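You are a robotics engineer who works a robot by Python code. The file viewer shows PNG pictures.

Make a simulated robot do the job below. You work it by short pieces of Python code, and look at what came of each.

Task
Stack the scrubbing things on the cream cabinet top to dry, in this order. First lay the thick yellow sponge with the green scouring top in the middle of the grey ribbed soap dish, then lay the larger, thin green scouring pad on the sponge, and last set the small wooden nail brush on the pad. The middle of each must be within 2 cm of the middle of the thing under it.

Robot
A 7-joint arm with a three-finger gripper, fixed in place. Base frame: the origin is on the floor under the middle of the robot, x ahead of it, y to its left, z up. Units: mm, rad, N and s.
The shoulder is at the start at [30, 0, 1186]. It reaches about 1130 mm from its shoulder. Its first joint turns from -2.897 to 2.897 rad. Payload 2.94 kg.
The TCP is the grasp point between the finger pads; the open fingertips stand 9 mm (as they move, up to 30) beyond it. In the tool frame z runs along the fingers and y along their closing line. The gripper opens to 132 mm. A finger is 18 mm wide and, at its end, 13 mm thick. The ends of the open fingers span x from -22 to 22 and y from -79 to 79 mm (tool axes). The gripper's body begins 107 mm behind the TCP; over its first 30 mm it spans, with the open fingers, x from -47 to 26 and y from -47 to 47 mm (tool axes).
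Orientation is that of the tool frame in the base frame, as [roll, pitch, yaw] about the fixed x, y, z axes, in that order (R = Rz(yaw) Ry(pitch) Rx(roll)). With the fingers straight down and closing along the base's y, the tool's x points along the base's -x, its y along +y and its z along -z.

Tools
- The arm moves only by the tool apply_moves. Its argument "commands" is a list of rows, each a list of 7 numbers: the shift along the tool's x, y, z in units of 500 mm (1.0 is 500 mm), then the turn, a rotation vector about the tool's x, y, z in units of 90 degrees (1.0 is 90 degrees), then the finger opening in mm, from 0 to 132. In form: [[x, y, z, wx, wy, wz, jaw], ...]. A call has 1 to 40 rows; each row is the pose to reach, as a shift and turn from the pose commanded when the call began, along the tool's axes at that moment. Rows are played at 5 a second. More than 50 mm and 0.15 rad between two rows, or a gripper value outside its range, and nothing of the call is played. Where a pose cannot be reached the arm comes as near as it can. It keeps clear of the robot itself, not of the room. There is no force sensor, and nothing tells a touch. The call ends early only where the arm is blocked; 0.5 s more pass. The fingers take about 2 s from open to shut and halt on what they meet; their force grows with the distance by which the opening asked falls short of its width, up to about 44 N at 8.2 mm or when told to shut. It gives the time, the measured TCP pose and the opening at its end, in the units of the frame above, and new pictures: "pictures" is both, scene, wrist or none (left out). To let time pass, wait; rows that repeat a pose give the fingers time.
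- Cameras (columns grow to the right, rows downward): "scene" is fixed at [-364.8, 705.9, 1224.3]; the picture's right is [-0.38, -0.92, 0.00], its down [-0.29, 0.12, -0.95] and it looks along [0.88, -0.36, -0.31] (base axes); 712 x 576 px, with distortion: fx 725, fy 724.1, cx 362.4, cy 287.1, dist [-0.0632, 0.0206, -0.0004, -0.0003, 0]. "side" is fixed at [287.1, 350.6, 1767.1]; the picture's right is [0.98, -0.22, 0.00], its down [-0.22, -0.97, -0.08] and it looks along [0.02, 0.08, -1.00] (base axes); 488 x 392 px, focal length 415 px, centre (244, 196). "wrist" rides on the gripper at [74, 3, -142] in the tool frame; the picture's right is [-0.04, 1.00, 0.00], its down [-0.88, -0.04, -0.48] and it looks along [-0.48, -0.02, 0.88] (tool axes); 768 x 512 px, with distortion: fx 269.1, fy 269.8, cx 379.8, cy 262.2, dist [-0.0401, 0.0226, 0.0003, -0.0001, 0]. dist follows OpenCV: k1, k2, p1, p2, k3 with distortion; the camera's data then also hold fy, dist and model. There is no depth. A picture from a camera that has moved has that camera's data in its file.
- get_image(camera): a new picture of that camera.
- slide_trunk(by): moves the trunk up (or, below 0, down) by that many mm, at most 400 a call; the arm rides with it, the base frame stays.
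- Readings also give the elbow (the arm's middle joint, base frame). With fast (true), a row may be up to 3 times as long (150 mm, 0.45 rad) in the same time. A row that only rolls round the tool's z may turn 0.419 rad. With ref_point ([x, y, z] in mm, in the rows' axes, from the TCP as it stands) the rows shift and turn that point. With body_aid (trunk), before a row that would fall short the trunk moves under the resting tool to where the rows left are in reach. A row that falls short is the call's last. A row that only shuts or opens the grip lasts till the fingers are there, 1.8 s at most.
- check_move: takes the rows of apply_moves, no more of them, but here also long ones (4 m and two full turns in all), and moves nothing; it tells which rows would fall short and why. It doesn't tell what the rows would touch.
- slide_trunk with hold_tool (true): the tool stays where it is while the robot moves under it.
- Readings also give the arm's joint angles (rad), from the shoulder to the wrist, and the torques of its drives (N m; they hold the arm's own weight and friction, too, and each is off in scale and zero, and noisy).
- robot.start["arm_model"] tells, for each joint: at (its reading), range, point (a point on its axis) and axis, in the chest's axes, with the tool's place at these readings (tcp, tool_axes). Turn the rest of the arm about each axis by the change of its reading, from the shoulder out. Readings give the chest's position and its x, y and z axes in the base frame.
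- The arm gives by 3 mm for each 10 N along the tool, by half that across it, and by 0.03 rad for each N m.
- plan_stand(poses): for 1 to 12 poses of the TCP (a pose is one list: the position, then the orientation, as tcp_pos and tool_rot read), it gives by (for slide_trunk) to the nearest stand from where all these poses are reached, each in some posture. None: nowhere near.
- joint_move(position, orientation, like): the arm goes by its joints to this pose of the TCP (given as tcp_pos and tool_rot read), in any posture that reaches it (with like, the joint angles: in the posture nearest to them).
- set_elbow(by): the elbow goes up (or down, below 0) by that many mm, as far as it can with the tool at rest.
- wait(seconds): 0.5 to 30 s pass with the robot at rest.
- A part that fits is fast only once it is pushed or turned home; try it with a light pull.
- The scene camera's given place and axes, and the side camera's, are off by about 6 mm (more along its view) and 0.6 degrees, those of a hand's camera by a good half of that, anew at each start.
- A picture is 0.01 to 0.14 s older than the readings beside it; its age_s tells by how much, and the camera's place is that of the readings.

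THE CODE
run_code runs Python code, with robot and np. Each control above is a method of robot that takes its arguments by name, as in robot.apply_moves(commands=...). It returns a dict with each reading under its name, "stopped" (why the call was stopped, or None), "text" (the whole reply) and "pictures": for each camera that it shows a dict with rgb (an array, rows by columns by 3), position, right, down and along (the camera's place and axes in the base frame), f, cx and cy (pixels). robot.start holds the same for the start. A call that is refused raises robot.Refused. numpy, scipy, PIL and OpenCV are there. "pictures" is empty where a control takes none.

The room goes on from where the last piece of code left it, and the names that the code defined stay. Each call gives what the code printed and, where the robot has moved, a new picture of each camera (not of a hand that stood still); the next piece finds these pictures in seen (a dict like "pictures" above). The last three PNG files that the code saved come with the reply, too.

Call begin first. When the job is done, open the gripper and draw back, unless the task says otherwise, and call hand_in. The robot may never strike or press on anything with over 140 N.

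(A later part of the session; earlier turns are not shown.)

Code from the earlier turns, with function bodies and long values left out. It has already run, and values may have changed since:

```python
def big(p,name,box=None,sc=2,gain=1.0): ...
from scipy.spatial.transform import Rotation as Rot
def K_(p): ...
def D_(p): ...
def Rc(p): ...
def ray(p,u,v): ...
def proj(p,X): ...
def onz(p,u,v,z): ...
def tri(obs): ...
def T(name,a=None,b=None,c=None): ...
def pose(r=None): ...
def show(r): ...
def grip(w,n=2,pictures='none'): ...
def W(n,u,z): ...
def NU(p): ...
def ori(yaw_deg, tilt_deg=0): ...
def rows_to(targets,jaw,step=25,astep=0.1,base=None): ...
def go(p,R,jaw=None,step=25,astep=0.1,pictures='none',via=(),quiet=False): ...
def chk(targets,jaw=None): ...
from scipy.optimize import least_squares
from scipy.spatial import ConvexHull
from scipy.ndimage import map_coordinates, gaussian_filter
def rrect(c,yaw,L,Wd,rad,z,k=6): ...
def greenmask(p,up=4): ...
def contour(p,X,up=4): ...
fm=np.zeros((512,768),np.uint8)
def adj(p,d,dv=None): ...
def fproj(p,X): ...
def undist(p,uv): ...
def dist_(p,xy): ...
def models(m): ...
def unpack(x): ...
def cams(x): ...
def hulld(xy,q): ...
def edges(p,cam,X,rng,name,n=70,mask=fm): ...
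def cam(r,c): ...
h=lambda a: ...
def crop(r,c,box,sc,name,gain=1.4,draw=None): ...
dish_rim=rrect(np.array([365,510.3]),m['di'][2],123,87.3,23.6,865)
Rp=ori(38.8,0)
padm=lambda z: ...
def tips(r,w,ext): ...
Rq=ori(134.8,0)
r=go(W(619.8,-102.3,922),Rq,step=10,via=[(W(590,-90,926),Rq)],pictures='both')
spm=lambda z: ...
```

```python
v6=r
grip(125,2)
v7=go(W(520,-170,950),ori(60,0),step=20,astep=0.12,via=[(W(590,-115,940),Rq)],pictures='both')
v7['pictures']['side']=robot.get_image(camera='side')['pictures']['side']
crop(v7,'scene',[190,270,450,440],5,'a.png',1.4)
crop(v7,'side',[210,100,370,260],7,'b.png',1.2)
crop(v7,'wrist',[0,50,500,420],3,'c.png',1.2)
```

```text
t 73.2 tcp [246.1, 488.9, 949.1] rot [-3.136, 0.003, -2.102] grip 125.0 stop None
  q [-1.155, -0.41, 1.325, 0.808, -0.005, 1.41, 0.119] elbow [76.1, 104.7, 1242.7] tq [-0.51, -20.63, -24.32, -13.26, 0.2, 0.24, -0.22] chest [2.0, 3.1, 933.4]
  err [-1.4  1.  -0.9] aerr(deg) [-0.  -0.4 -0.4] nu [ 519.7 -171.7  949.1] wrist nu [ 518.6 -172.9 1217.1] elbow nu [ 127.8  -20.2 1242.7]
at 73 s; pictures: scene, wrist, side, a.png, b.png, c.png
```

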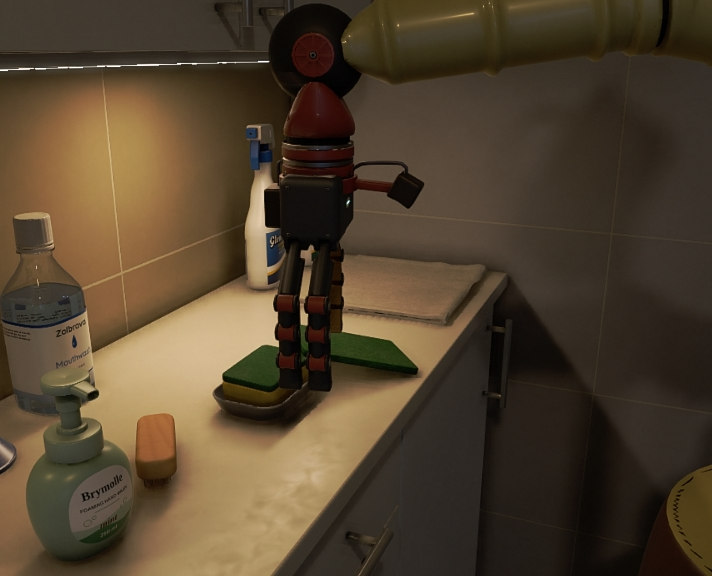

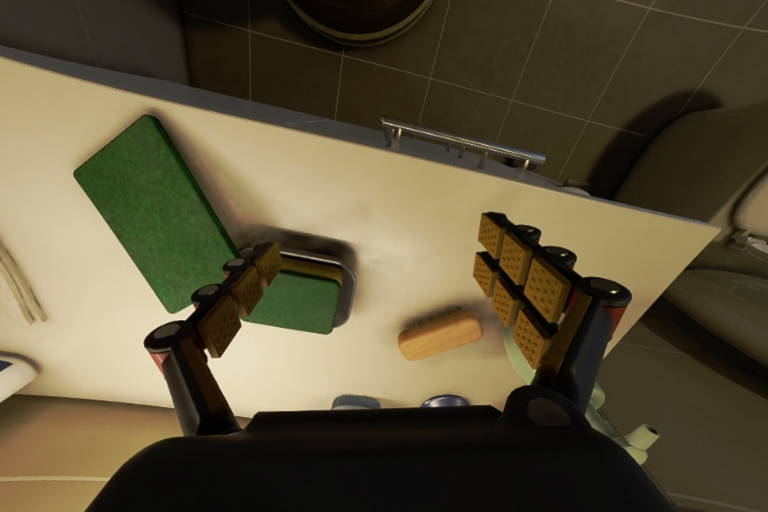

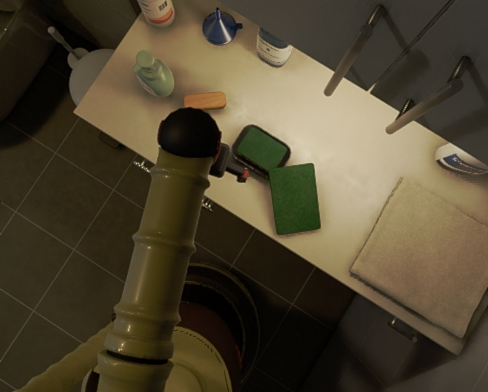

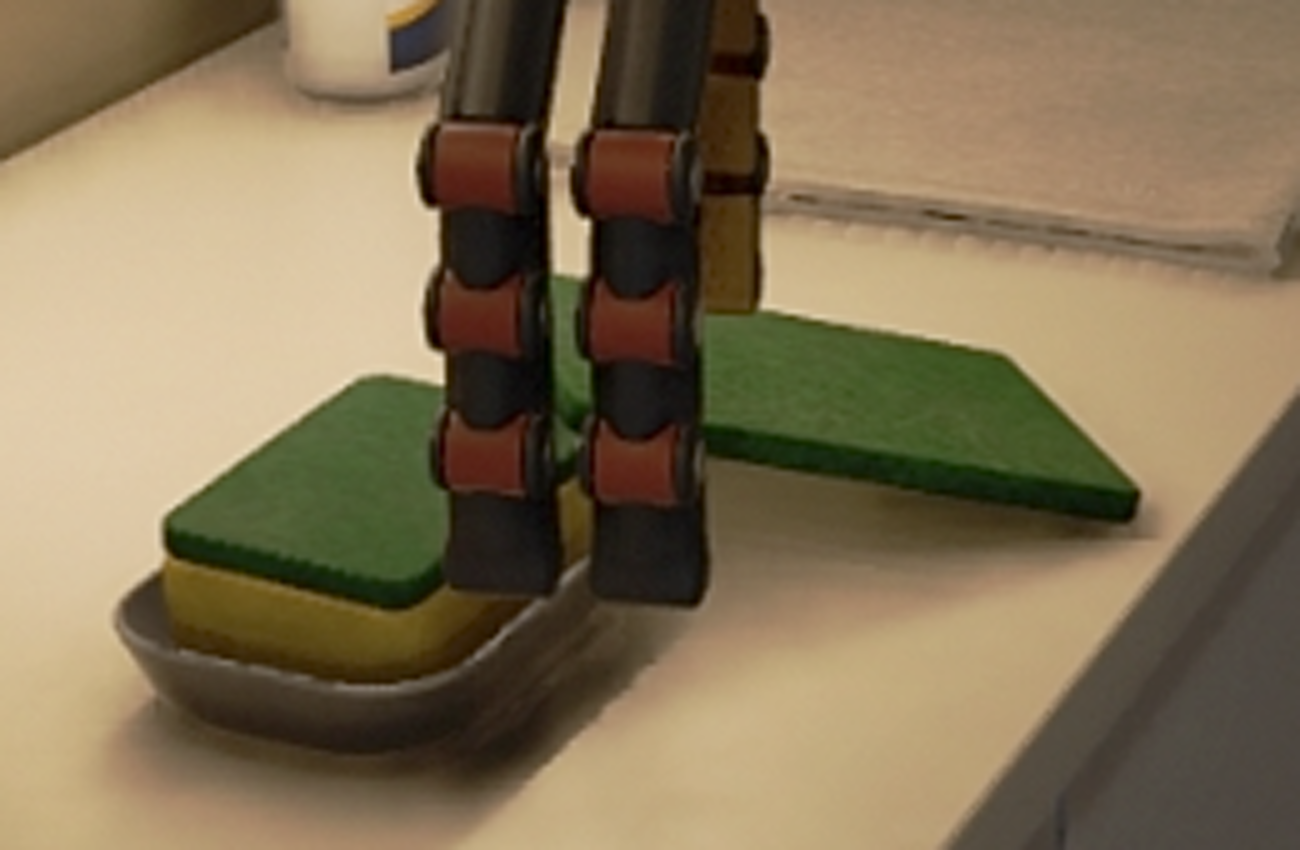

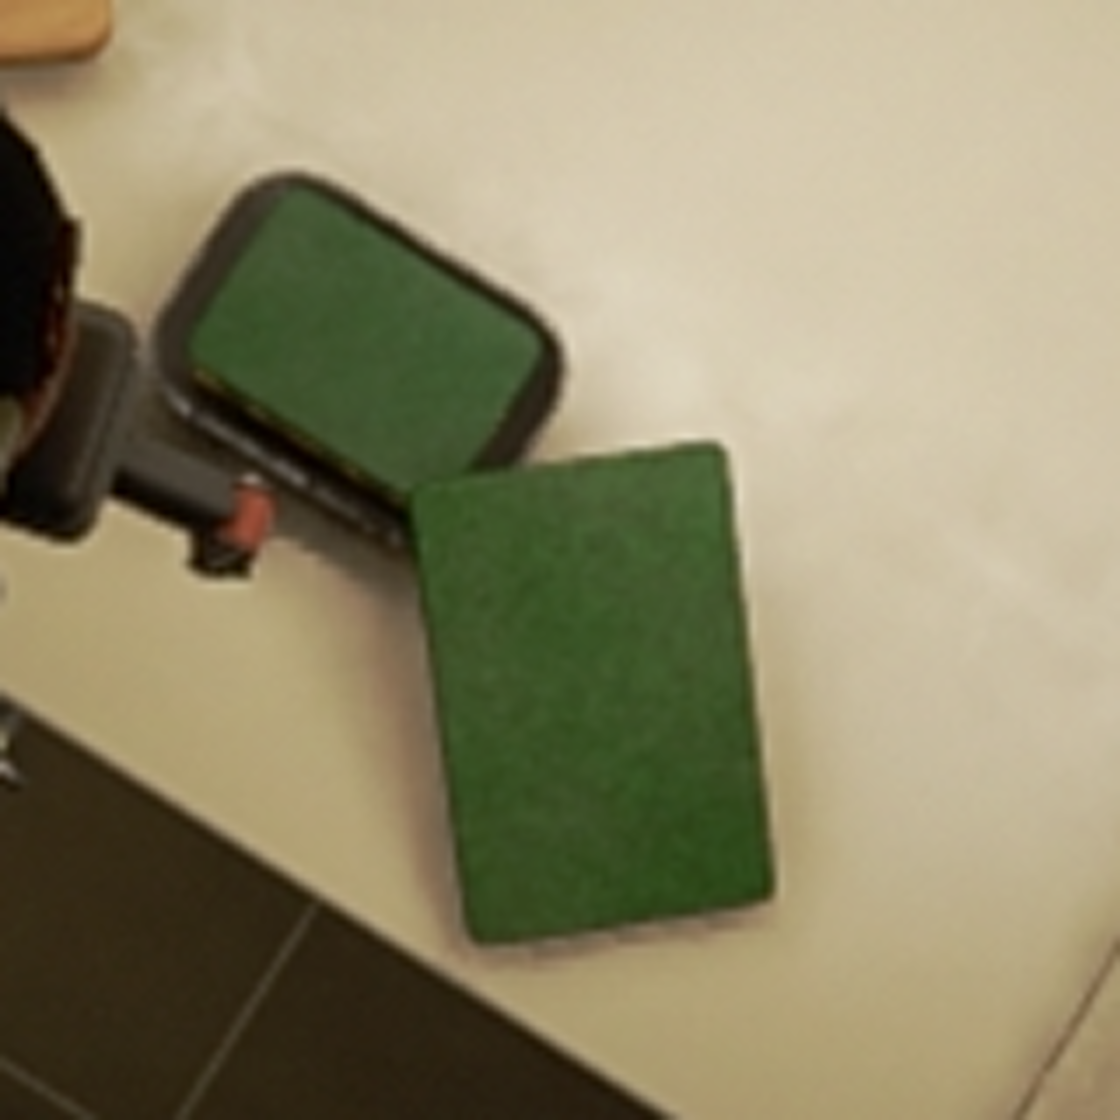

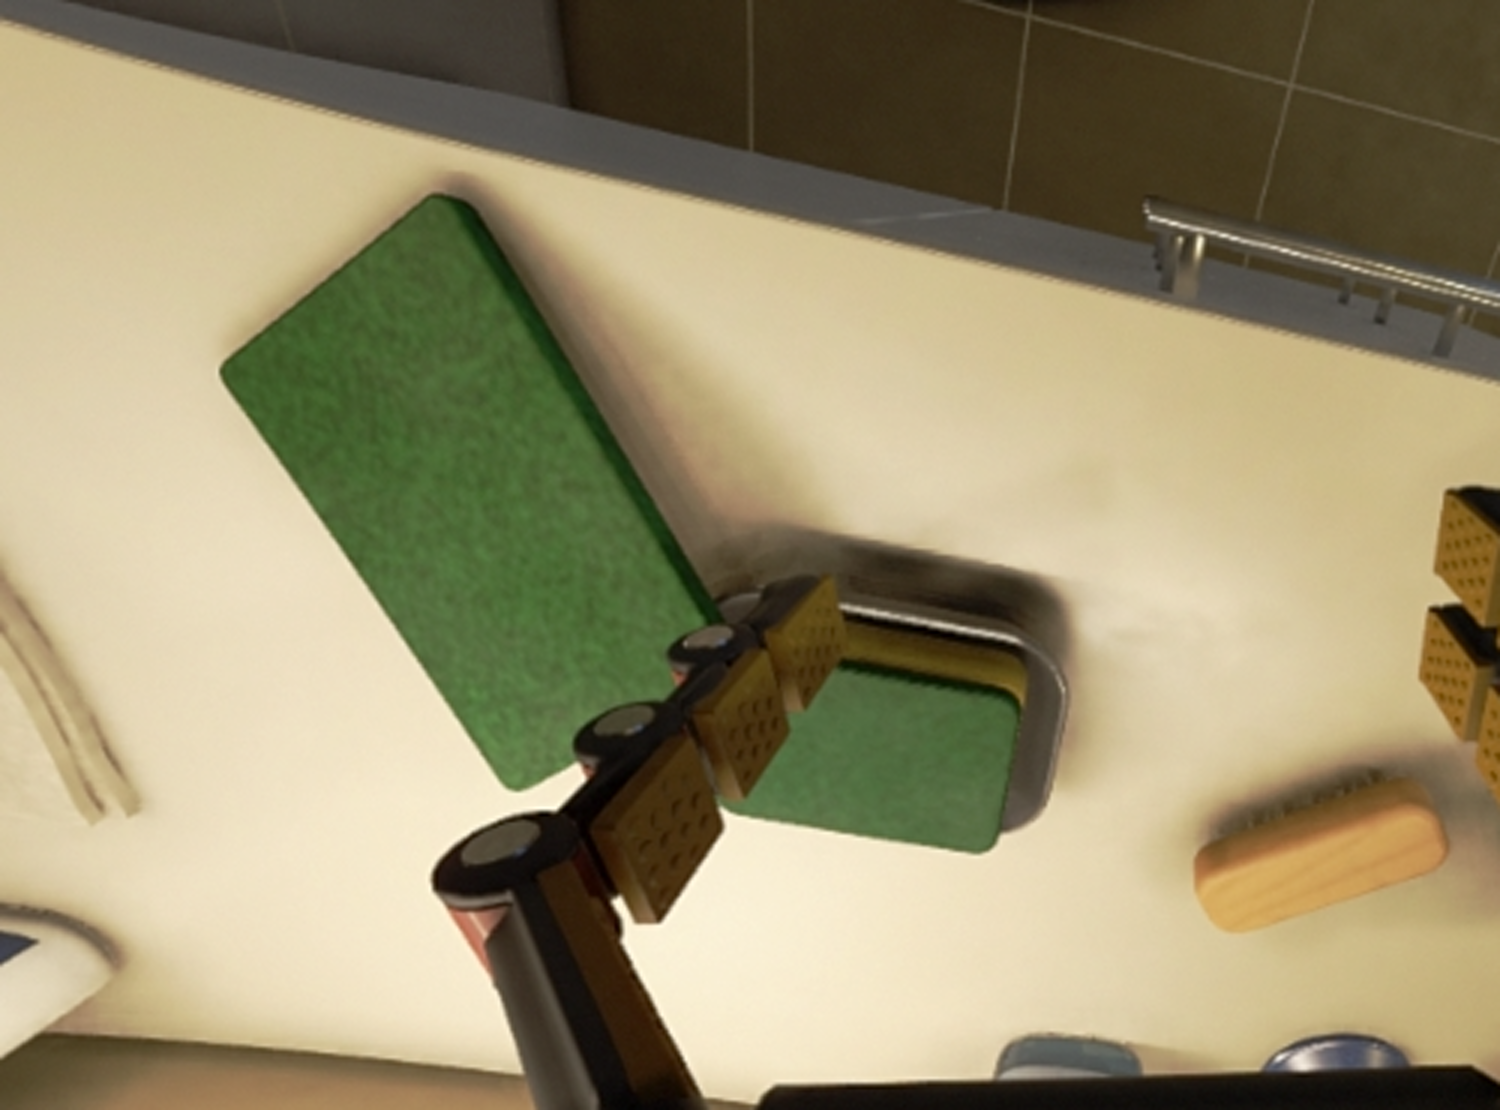

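```python
v8=go(W(545,20,950),ori(84,12),step=20,astep=0.12,pictures='both')
def padpts(y,k=6):
    R=Rot.from_euler('ZYX',y[3:6]).as_matrix()
    X=np.vstack([rrect(np.zeros(2),0,y[6],y[7],6,z,k) for z in (-4,4)])
    return X@R.T+y[:3]
def gedges(p,cname,X,rng,n=90,mask=None):
    xy=fproj(p,X); h=xy[ConvexHull(xy).vertices]; h=np.vstack([h,h[:1]])
    d=np.r_[0,np.cumsum(np.linalg.norm(np.diff(h,axis=0),axis=1))]; t=np.linspace(0,d[-1],n,endpoint=False)
    f=lambda t:np.c_[np.interp(t%d[-1],d,h[:,0]),np.interp(t%d[-1],d,h[:,1])]
    a=f(t); uv=dist_(p,a); tg=dist_(p,f(t+1e-4))-uv; tg/=np.linalg.norm(tg,axis=1)[:,None]; nr=np.c_[tg[:,1],-tg[:,0]]
    im=p['rgb'].astype(float); g=gaussian_filter(im[...,0]-0.85*im[...,1],0.6); H,Wd=g.shape; out=[]; ss=np.arange(-rng,rng+.01,.1)
    for q,nn in zip(uv,nr):
        if not(5<q[0]<Wd-6 and 5<q[1]<H-6): continue
        if cname=='wrist' and mask is not None and mask[int(q[1]),int(q[0])]: continue
        pr=map_coordinates(g,[q[1]+ss*nn[1],q[0]+ss*nn[0]],order=1); gr=gaussian_filter(np.gradient(pr,.1),4); i=np.argmax(gr)
        if gr[i]<5 or i<3 or i>len(ss)-4 or pr[:i].min()>-3: continue
        out.append(q+ss[i]*nn)
    return np.array(out)
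def fit(fn,y,vs,prior,rngs=(14,8,5,3),mask=fm):
    y0=np.array(y,float); y=y0.copy()
    for rng in rngs:
        ob=[(p,undist(p,e)) for c,p in vs for e in [gedges(p,c,fn(y),rng,mask=mask)] if len(e)]
        y=least_squares(lambda y:np.concatenate([hulld(fproj(p,fn(y)),q)*p['f'] for p,q in ob]+[(y-y0)/prior]),y,loss='soft_l1',f_scale=.5,x_scale=prior).x
    return y
vs=[('wrist',cam(v6,'wrist')),('scene',cam(v6,'scene')),('wrist',cam(v7,'wrist')),('side',cam(v7,'side')),('wrist',cam(v8,'wrist')),('scene',cam(v8,'scene'))]
c0=onz(vs[3][1],210+595/7,100+692/7,870); print(c0)
y=fit(padpts,[*c0[:2],866,np.radians(83),-0.29,0,149,98.5],vs,np.array([10,10,10,.1,.1,.1,1,1]))
print(y,np.degrees(y[3:6]),NU(y[:3])); ypad=y
top=padpts(y)[24:]
crop(v8,'scene',[190,270,450,440],5,'a.png',1.4,[top])
crop(v8,'wrist',[150,50,768,420],2,'b.png',1.2,[top,dish_rim])
print(padpts(y)[:24:3])
```

```text
t 75.7 tcp [399.0, 369.3, 950.4] rot [-3.141, 0.214, -1.675] grip 125.0 stop None
  q [-0.71, -0.623, 1.443, 0.906, 0.152, 1.26, -0.791] elbow [77.2, 40.0, 1236.4] tq [-1.58, -16.79, -25.05, -13.57, 0.29, -0.2, -0.08] chest [1.8, 3.2, 932.5]
  err [-0.5 -1.9  0.4] aerr(deg) [ 0.3 -0.1  0. ] nu [543.3  21.  950.4] wrist nu [ 499.    56.7 1212.3] elbow nu [  82.9   26.3 1236.4]
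[414.  389.3 870. ]
[414.2 388.8 866.6   1.5  -0.3   0.  150.   98. ] [ 85.9 -17.    0.3] [567.8  17.9 866.6]
[[376.5 464.6 884.9]
 [371.5 462.6 884.2]
 [360.6 327.6 842.8]
 [362.8 322.8 841.4]
 [452.  315.4 840.6]
 [457.  317.4 841.3]
 [467.9 452.4 882.7]
 [465.7 457.2 884.1]]
at 76 s; pictures: scene, wrist, side, a.png, b.png
```

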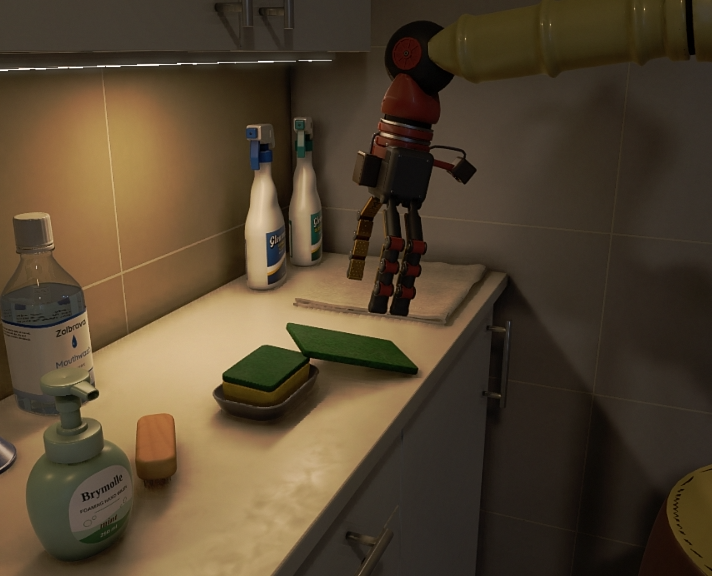

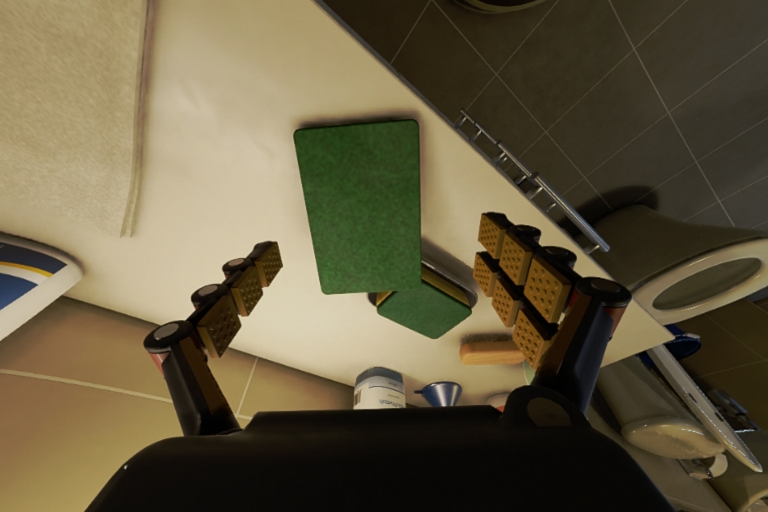

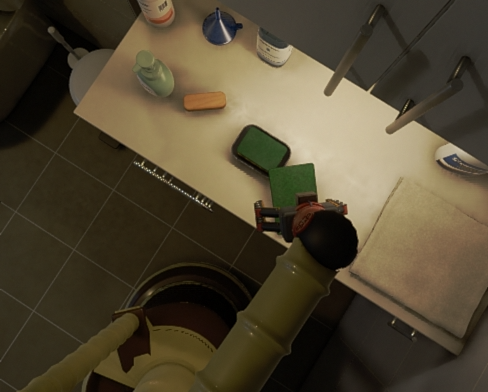

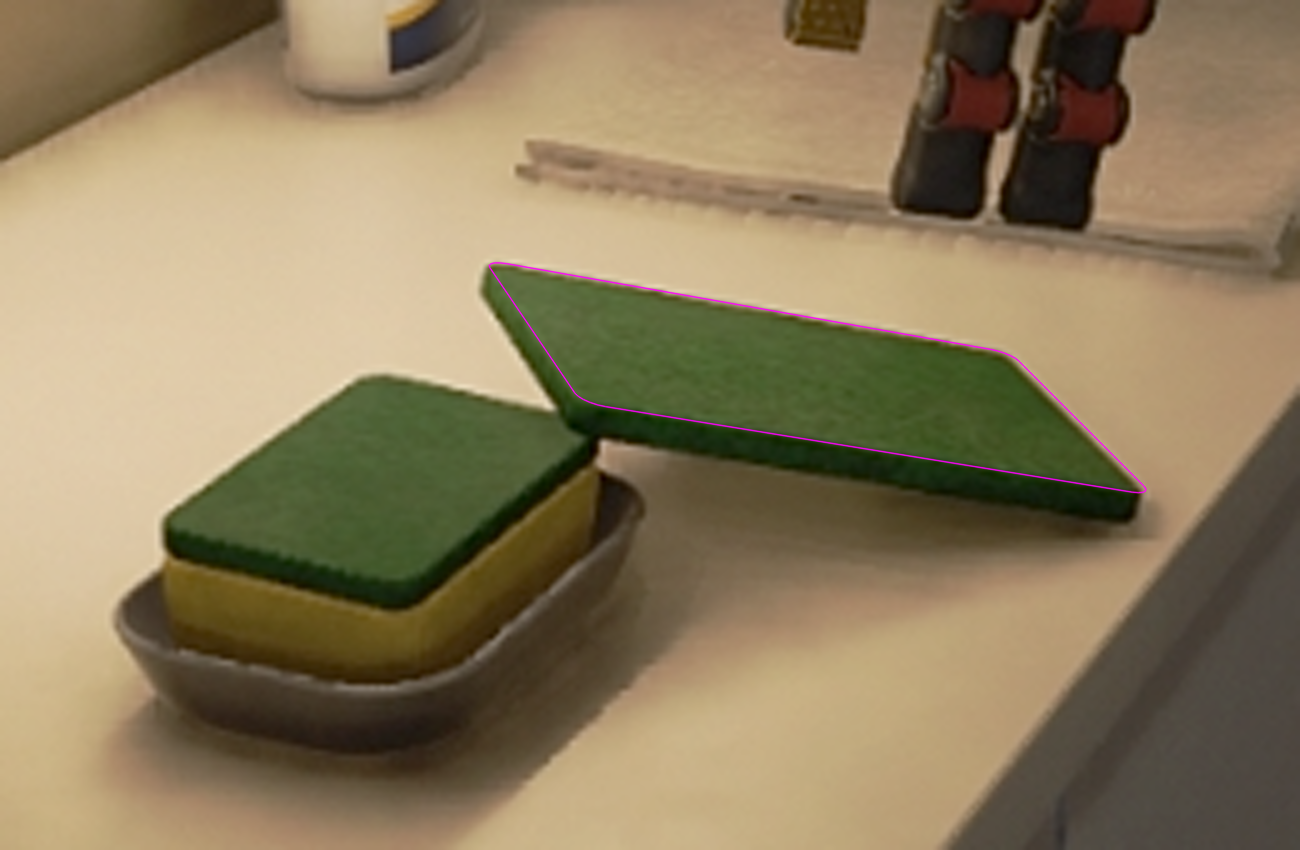

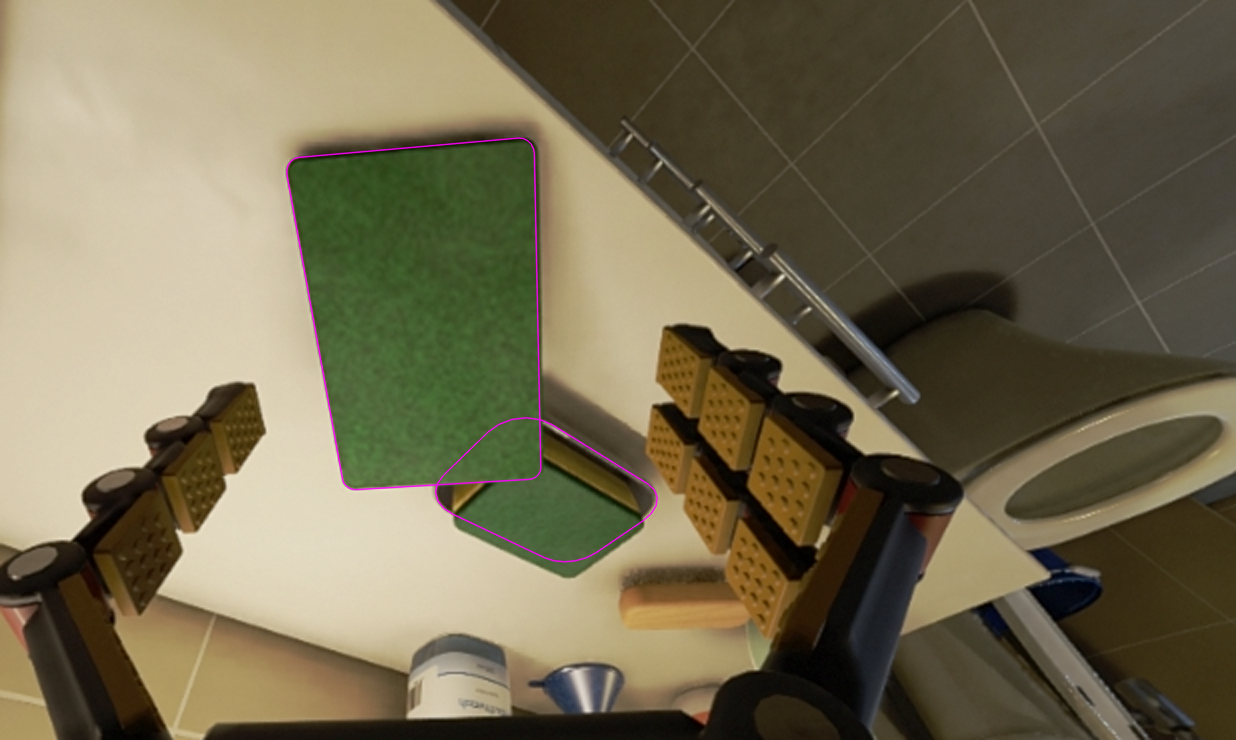

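```python
Rg=ori(86.1,17); cg=ypad[:3]-7.5*Rg[:,2]
grip(116,2)
r=go(cg-45*Rg[:,2],Rg,step=15,quiet=True)
r=go(cg,Rg,step=8,pictures='both')
crop(r,'scene',[190,270,450,440],5,'a.png',1.4,[top])
crop(r,'wrist',[150,50,620,420],3,'b.png',1.2,[top])
```

```text
t 79.5 tcp [414.4, 385.9, 876.0] rot [-3.14, 0.297, -1.647] grip 115.4 stop None
  q [-0.681, -0.595, 1.538, 0.97, 0.251, 1.03, -0.923] elbow [93.2, 49.2, 1233.9] tq [-1.19, -18.47, -24.32, -12.76, 0.5, -0.2, -0.19] chest [1.4, 2.6, 950.5]
  err [ 0.4 -0.7  2.3] aerr(deg) [ 0.  -0.1 -0.5] nu [565.9  20.2 876. ] wrist nu [ 506.1   70.9 1132.3] elbow nu [ 100.7   31.1 1233.9]
at 80 s; pictures: scene, wrist, side, a.png, b.png
```

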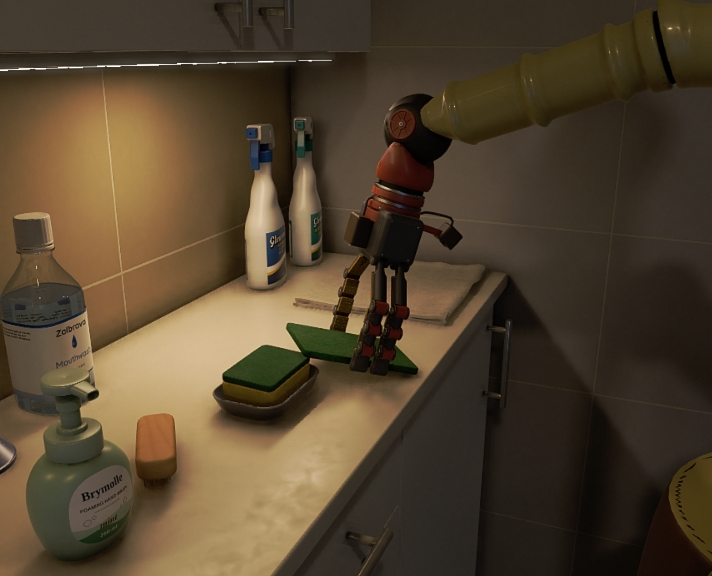

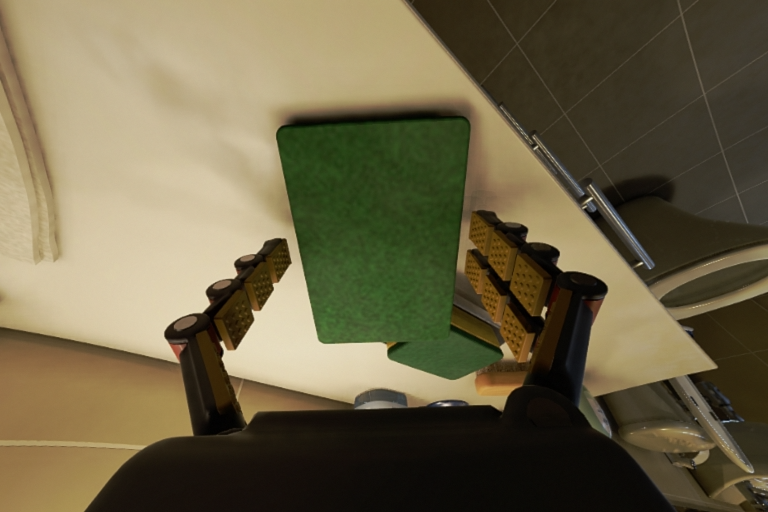

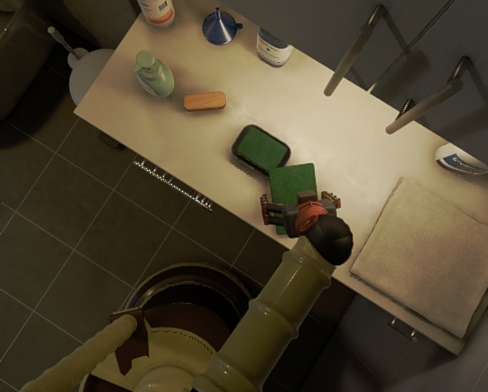

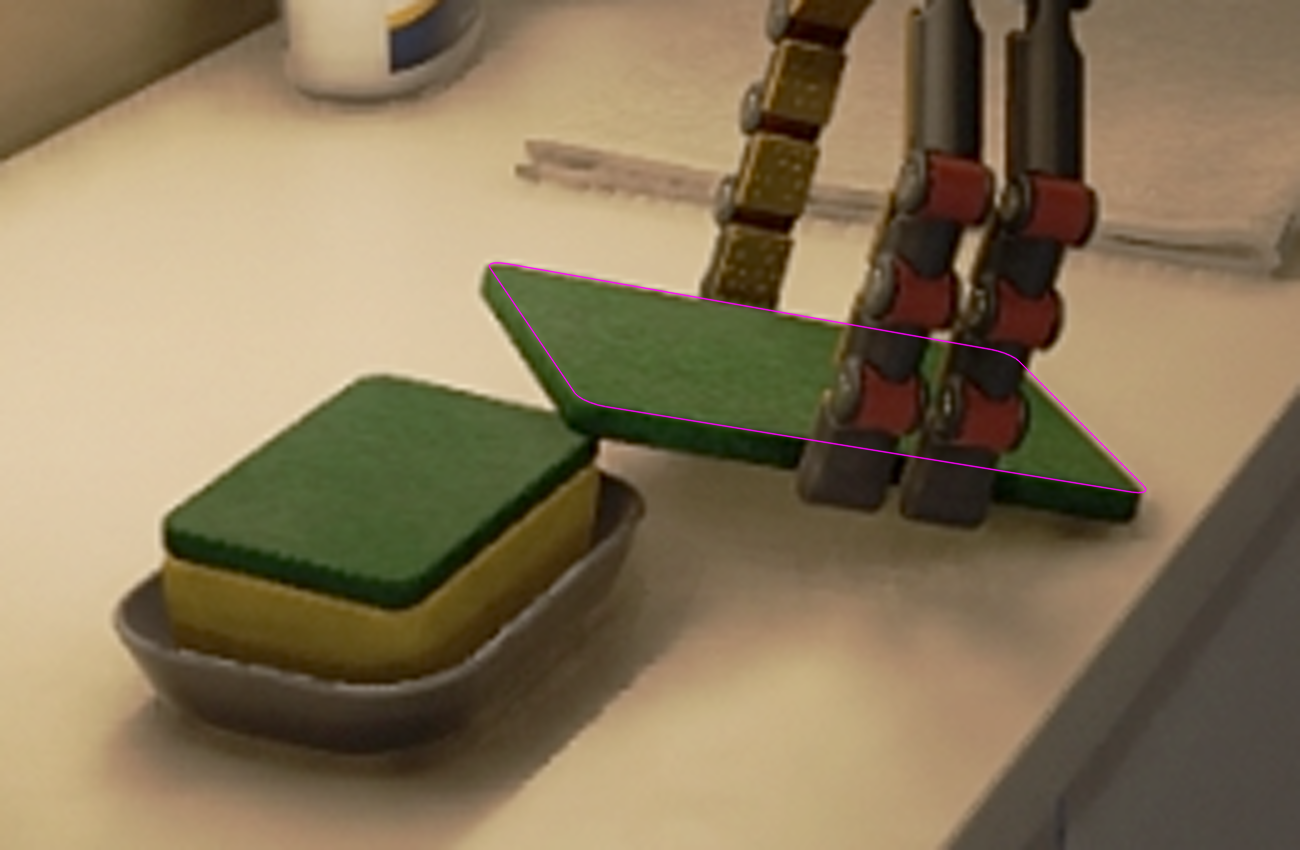

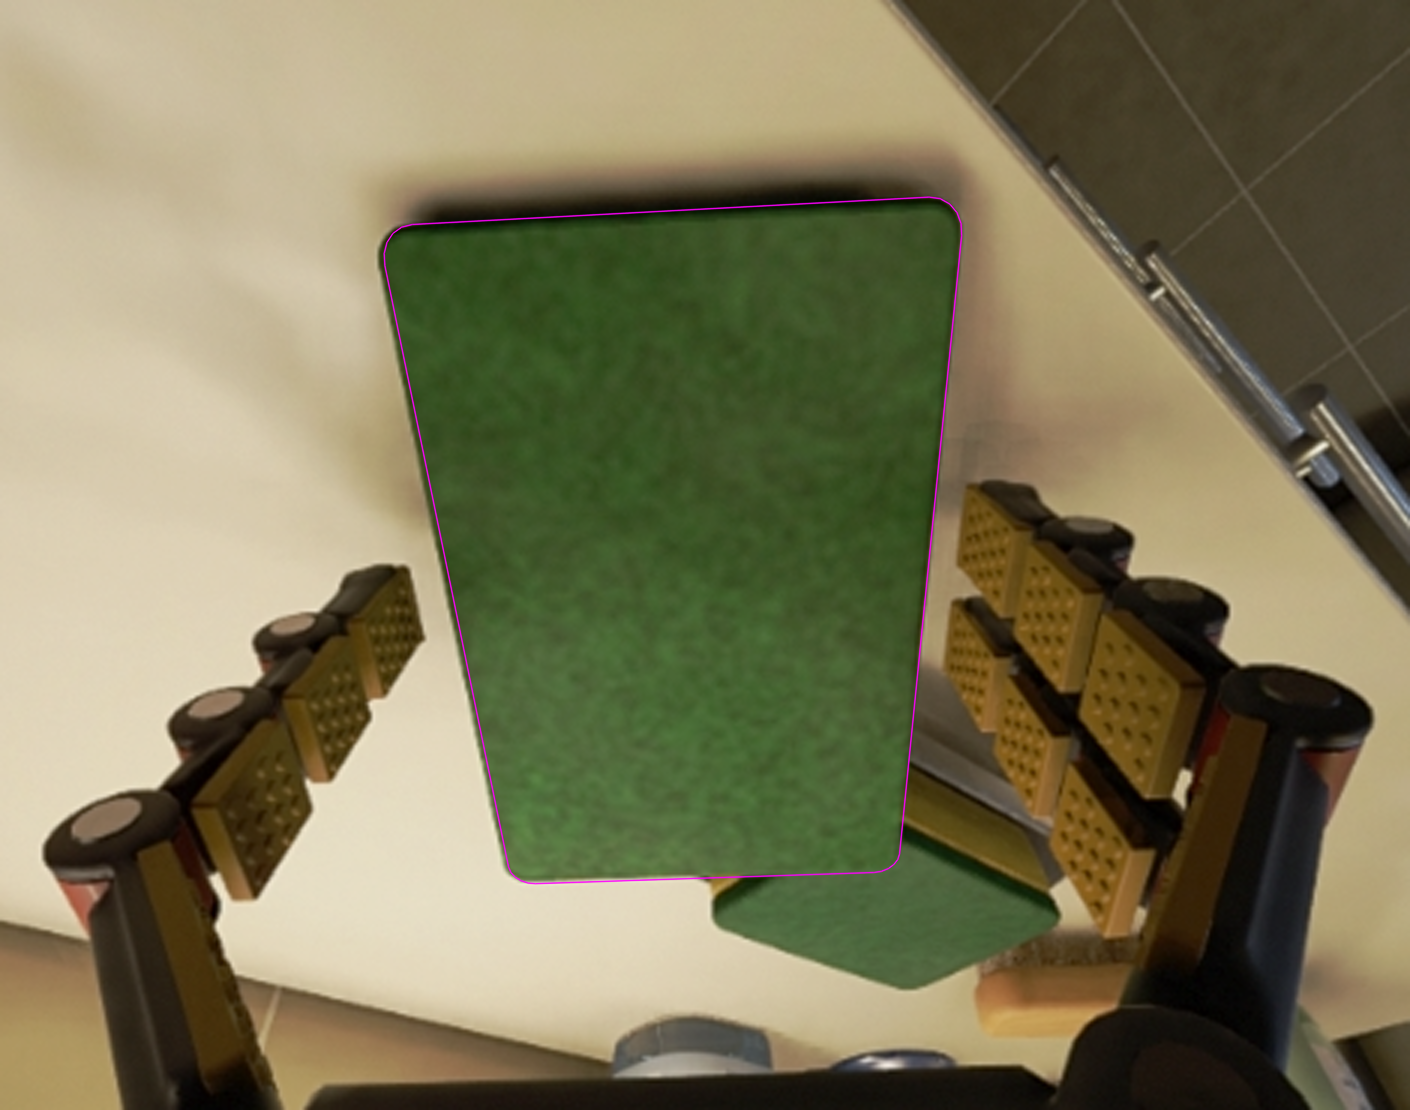

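```python
r=go(cg+np.array([0,0,-2.]),Rg,step=4,quiet=True)
r=grip(102,3)
r=grip(90,3,'both'); show(r); h0=r
def inhand(r,y0=None):
    p=cam(r,'wrist'); p0,R0=pose(r); B=R0@np.diag([-1.,1,-1])
    q=dict(p); q['position']=B.T@(p['position']-p0)
    for k in ('right','down','along'): q[k]=B.T@p[k]
    y=fit(padpts,y0 if y0 is not None else [0,0,-8,0,0,0,150,91],[('wrist',q)],np.array([10,10,10,.1,.1,.1,.2,3]),rngs=(12,6,3),mask=None)
    print('in hand',y[:3],np.degrees(y[3:6]),y[6:],'grip',r['grip_width'],'t',r['time_s']); return y
yh=inhand(h0)
h1=go(cg+np.array([0,0,7.]),Rg,step=4,pictures='both',quiet=True); inhand(h1,yh)
hs=[]
for i in range(2):
    r=robot.wait(seconds=1.5); r['pictures']=robot.get_image(camera='wrist')['pictures']; hs.append(r); inhand(r,yh)
r['pictures'].update(robot.get_image(camera='scene')['pictures'])
crop(r,'scene',[190,270,450,440],5,'a.png',1.4,[top])
crop(h0,'wrist',[230,90,560,380],3,'b.png',1.2)
crop(r,'wrist',[230,90,560,380],3,'c.png',1.2)
```

```text
t 83.3 tcp [415.6, 385.9, 872.7] rot [3.141, 0.296, -1.646] grip 89.9 stop None
  q [-0.682, -0.586, 1.541, 0.974, 0.253, 1.019, -0.927] elbow [94.4, 54.4, 1238.7] tq [-1.23, -17.62, -24.32, -13.05, 0.63, -0.29, -0.22] chest [2.5, 2.4, 955.0]
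in hand [ 1.2  0.2 -7.6] [1.1 0.6 0.7] [150.   89.7] grip 89.9 t 83.3
in hand [ 0.4 -0.6 -7.9] [ 1.  -0.9  0.2] [150.   89.9] grip 89.9 t 84.3
in hand [ 0.4 -0.5 -7.9] [ 1.  -0.9  0.1] [150.   89.9] grip 89.9 t 85.8
in hand [ 0.4 -0.5 -8. ] [ 1.  -0.9  0.1] [150.   89.9] grip 89.9 t 87.3
at 87 s; pictures: scene, wrist, side, a.png, b.png, c.png
```

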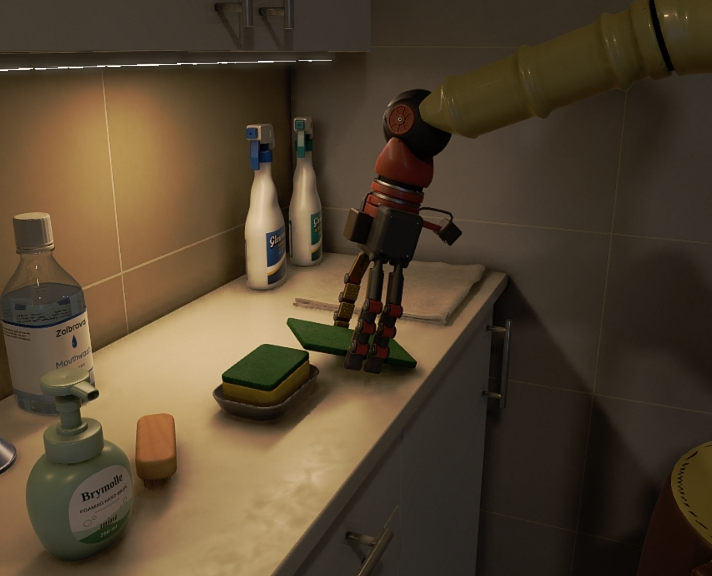

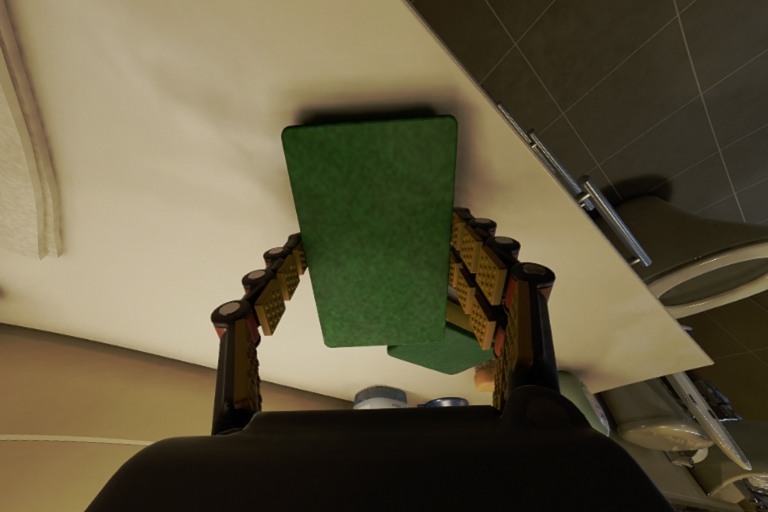

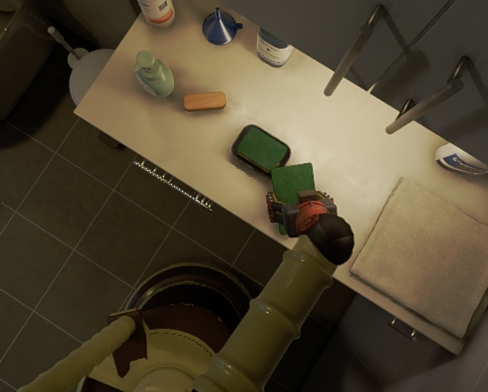

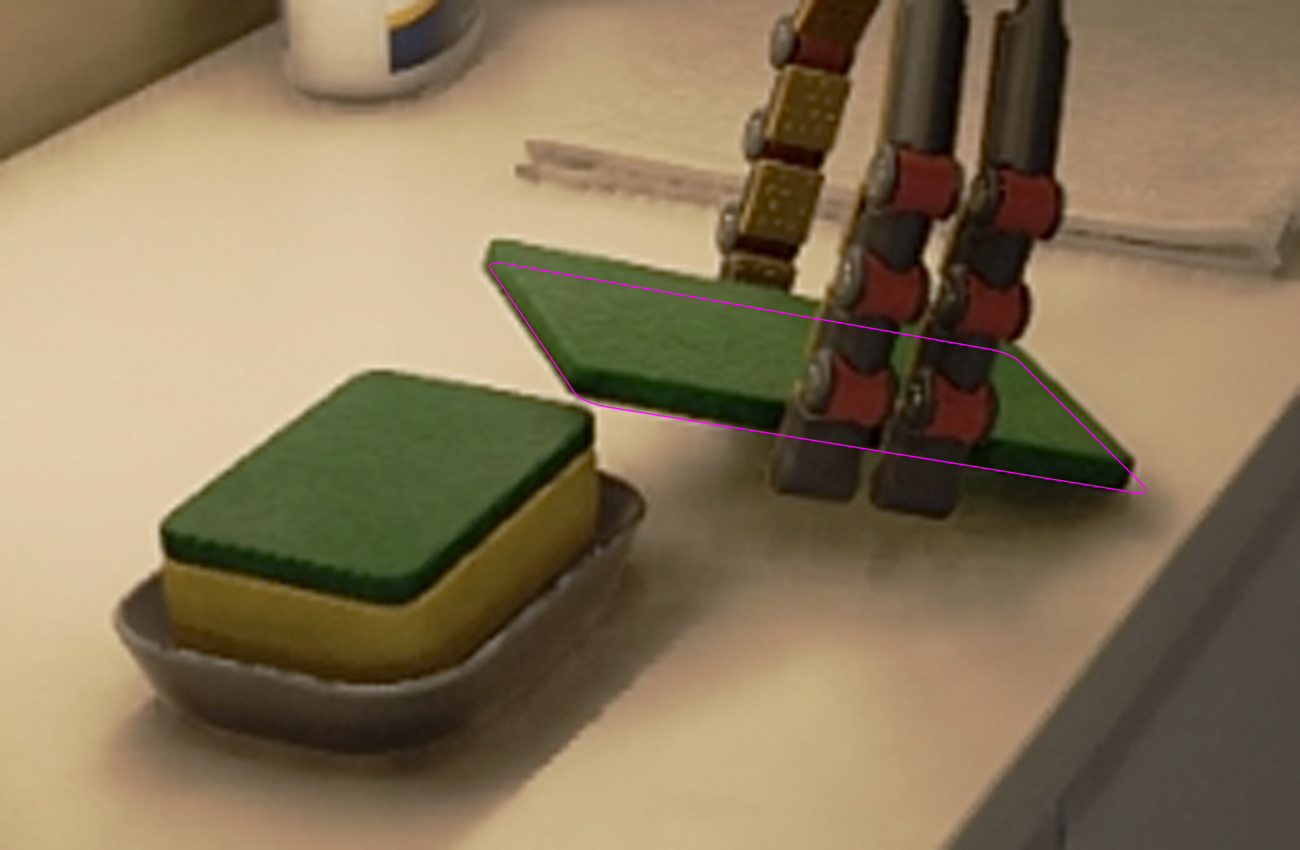

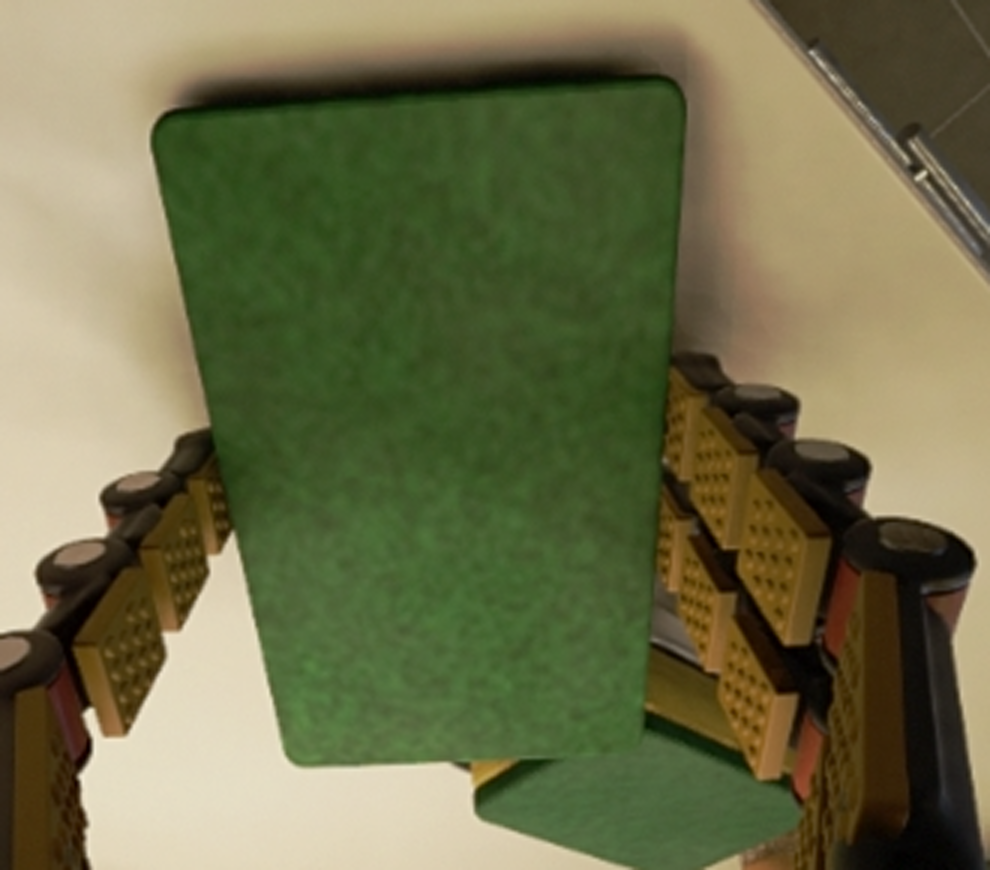

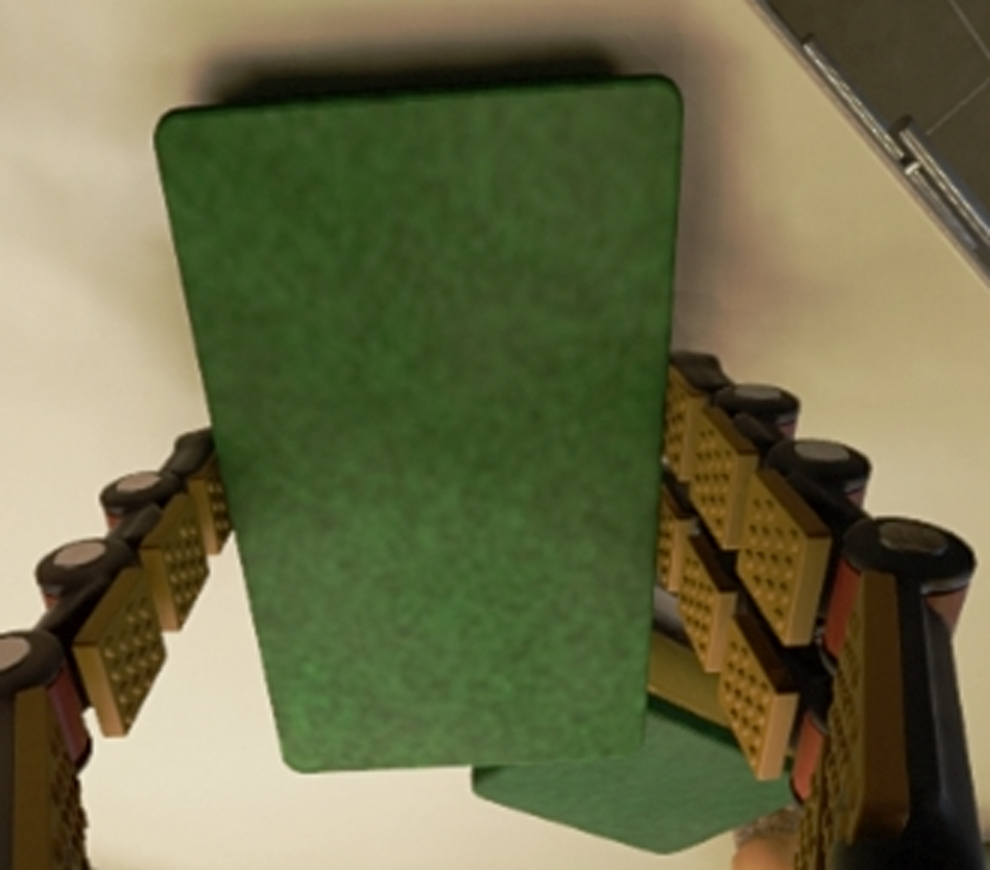

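```python
steps=[(W(567,19,903),ori(86,10)),(W(570,10,919),ori(95,0)),(W(585,-45,919),ori(115,0)),(W(605,-95,918),ori(133.8,0)),(W(620,-101.7,916),ori(133.8,0))]
for p_,R_ in steps:
    r=go(p_,R_,step=8,astep=0.05,pictures='wrist',quiet=True); yh2=inhand(r,yh)
    if np.abs(yh2[:3]-[0.4,-0.5,-8]).max()>5: print('moved in hand'); break
show(r)
r['pictures'].update(robot.get_image(camera='scene')['pictures'])
crop(r,'scene',[170,270,370,440],6,'a.png',1.4,[spm(885)])
```

```text
in hand [-0.5  0.4 -8.1] [ 1.  -1.   0.9] [150.   89.9] grip 89.9 t 88.4
in hand [ 0.7  0.1 -8.2] [ 1.1 -0.9 -0.3] [150.  90.] grip 89.9 t 89.8
in hand [ 0.6  0.  -7. ] [ 1.1 -0.8 -0.1] [150.   89.7] grip 89.9 t 92.0
in hand [ 0.9  1.  -7.9] [ 1.  -1.  -0.3] [150.   89.7] grip 89.9 t 94.0
in hand [ 0.8 -0.6 -8. ] [ 1.  -1.  -0.1] [150.   89.7] grip 89.9 t 95.0
t 95.0 tcp [367.2, 510.8, 916.1] rot [-3.14, -0.002, -0.814] grip 89.9 stop None
  q [-0.986, -0.106, 1.229, 0.705, 0.0, 1.307, -1.342] elbow [138.6, 165.9, 1253.9] tq [-1.72, -28.11, -25.66, -12.99, 0.0, 0.19, -0.14] chest [3.3, 4.1, 969.4]
at 95 s; pictures: scene, wrist, side, a.png
```

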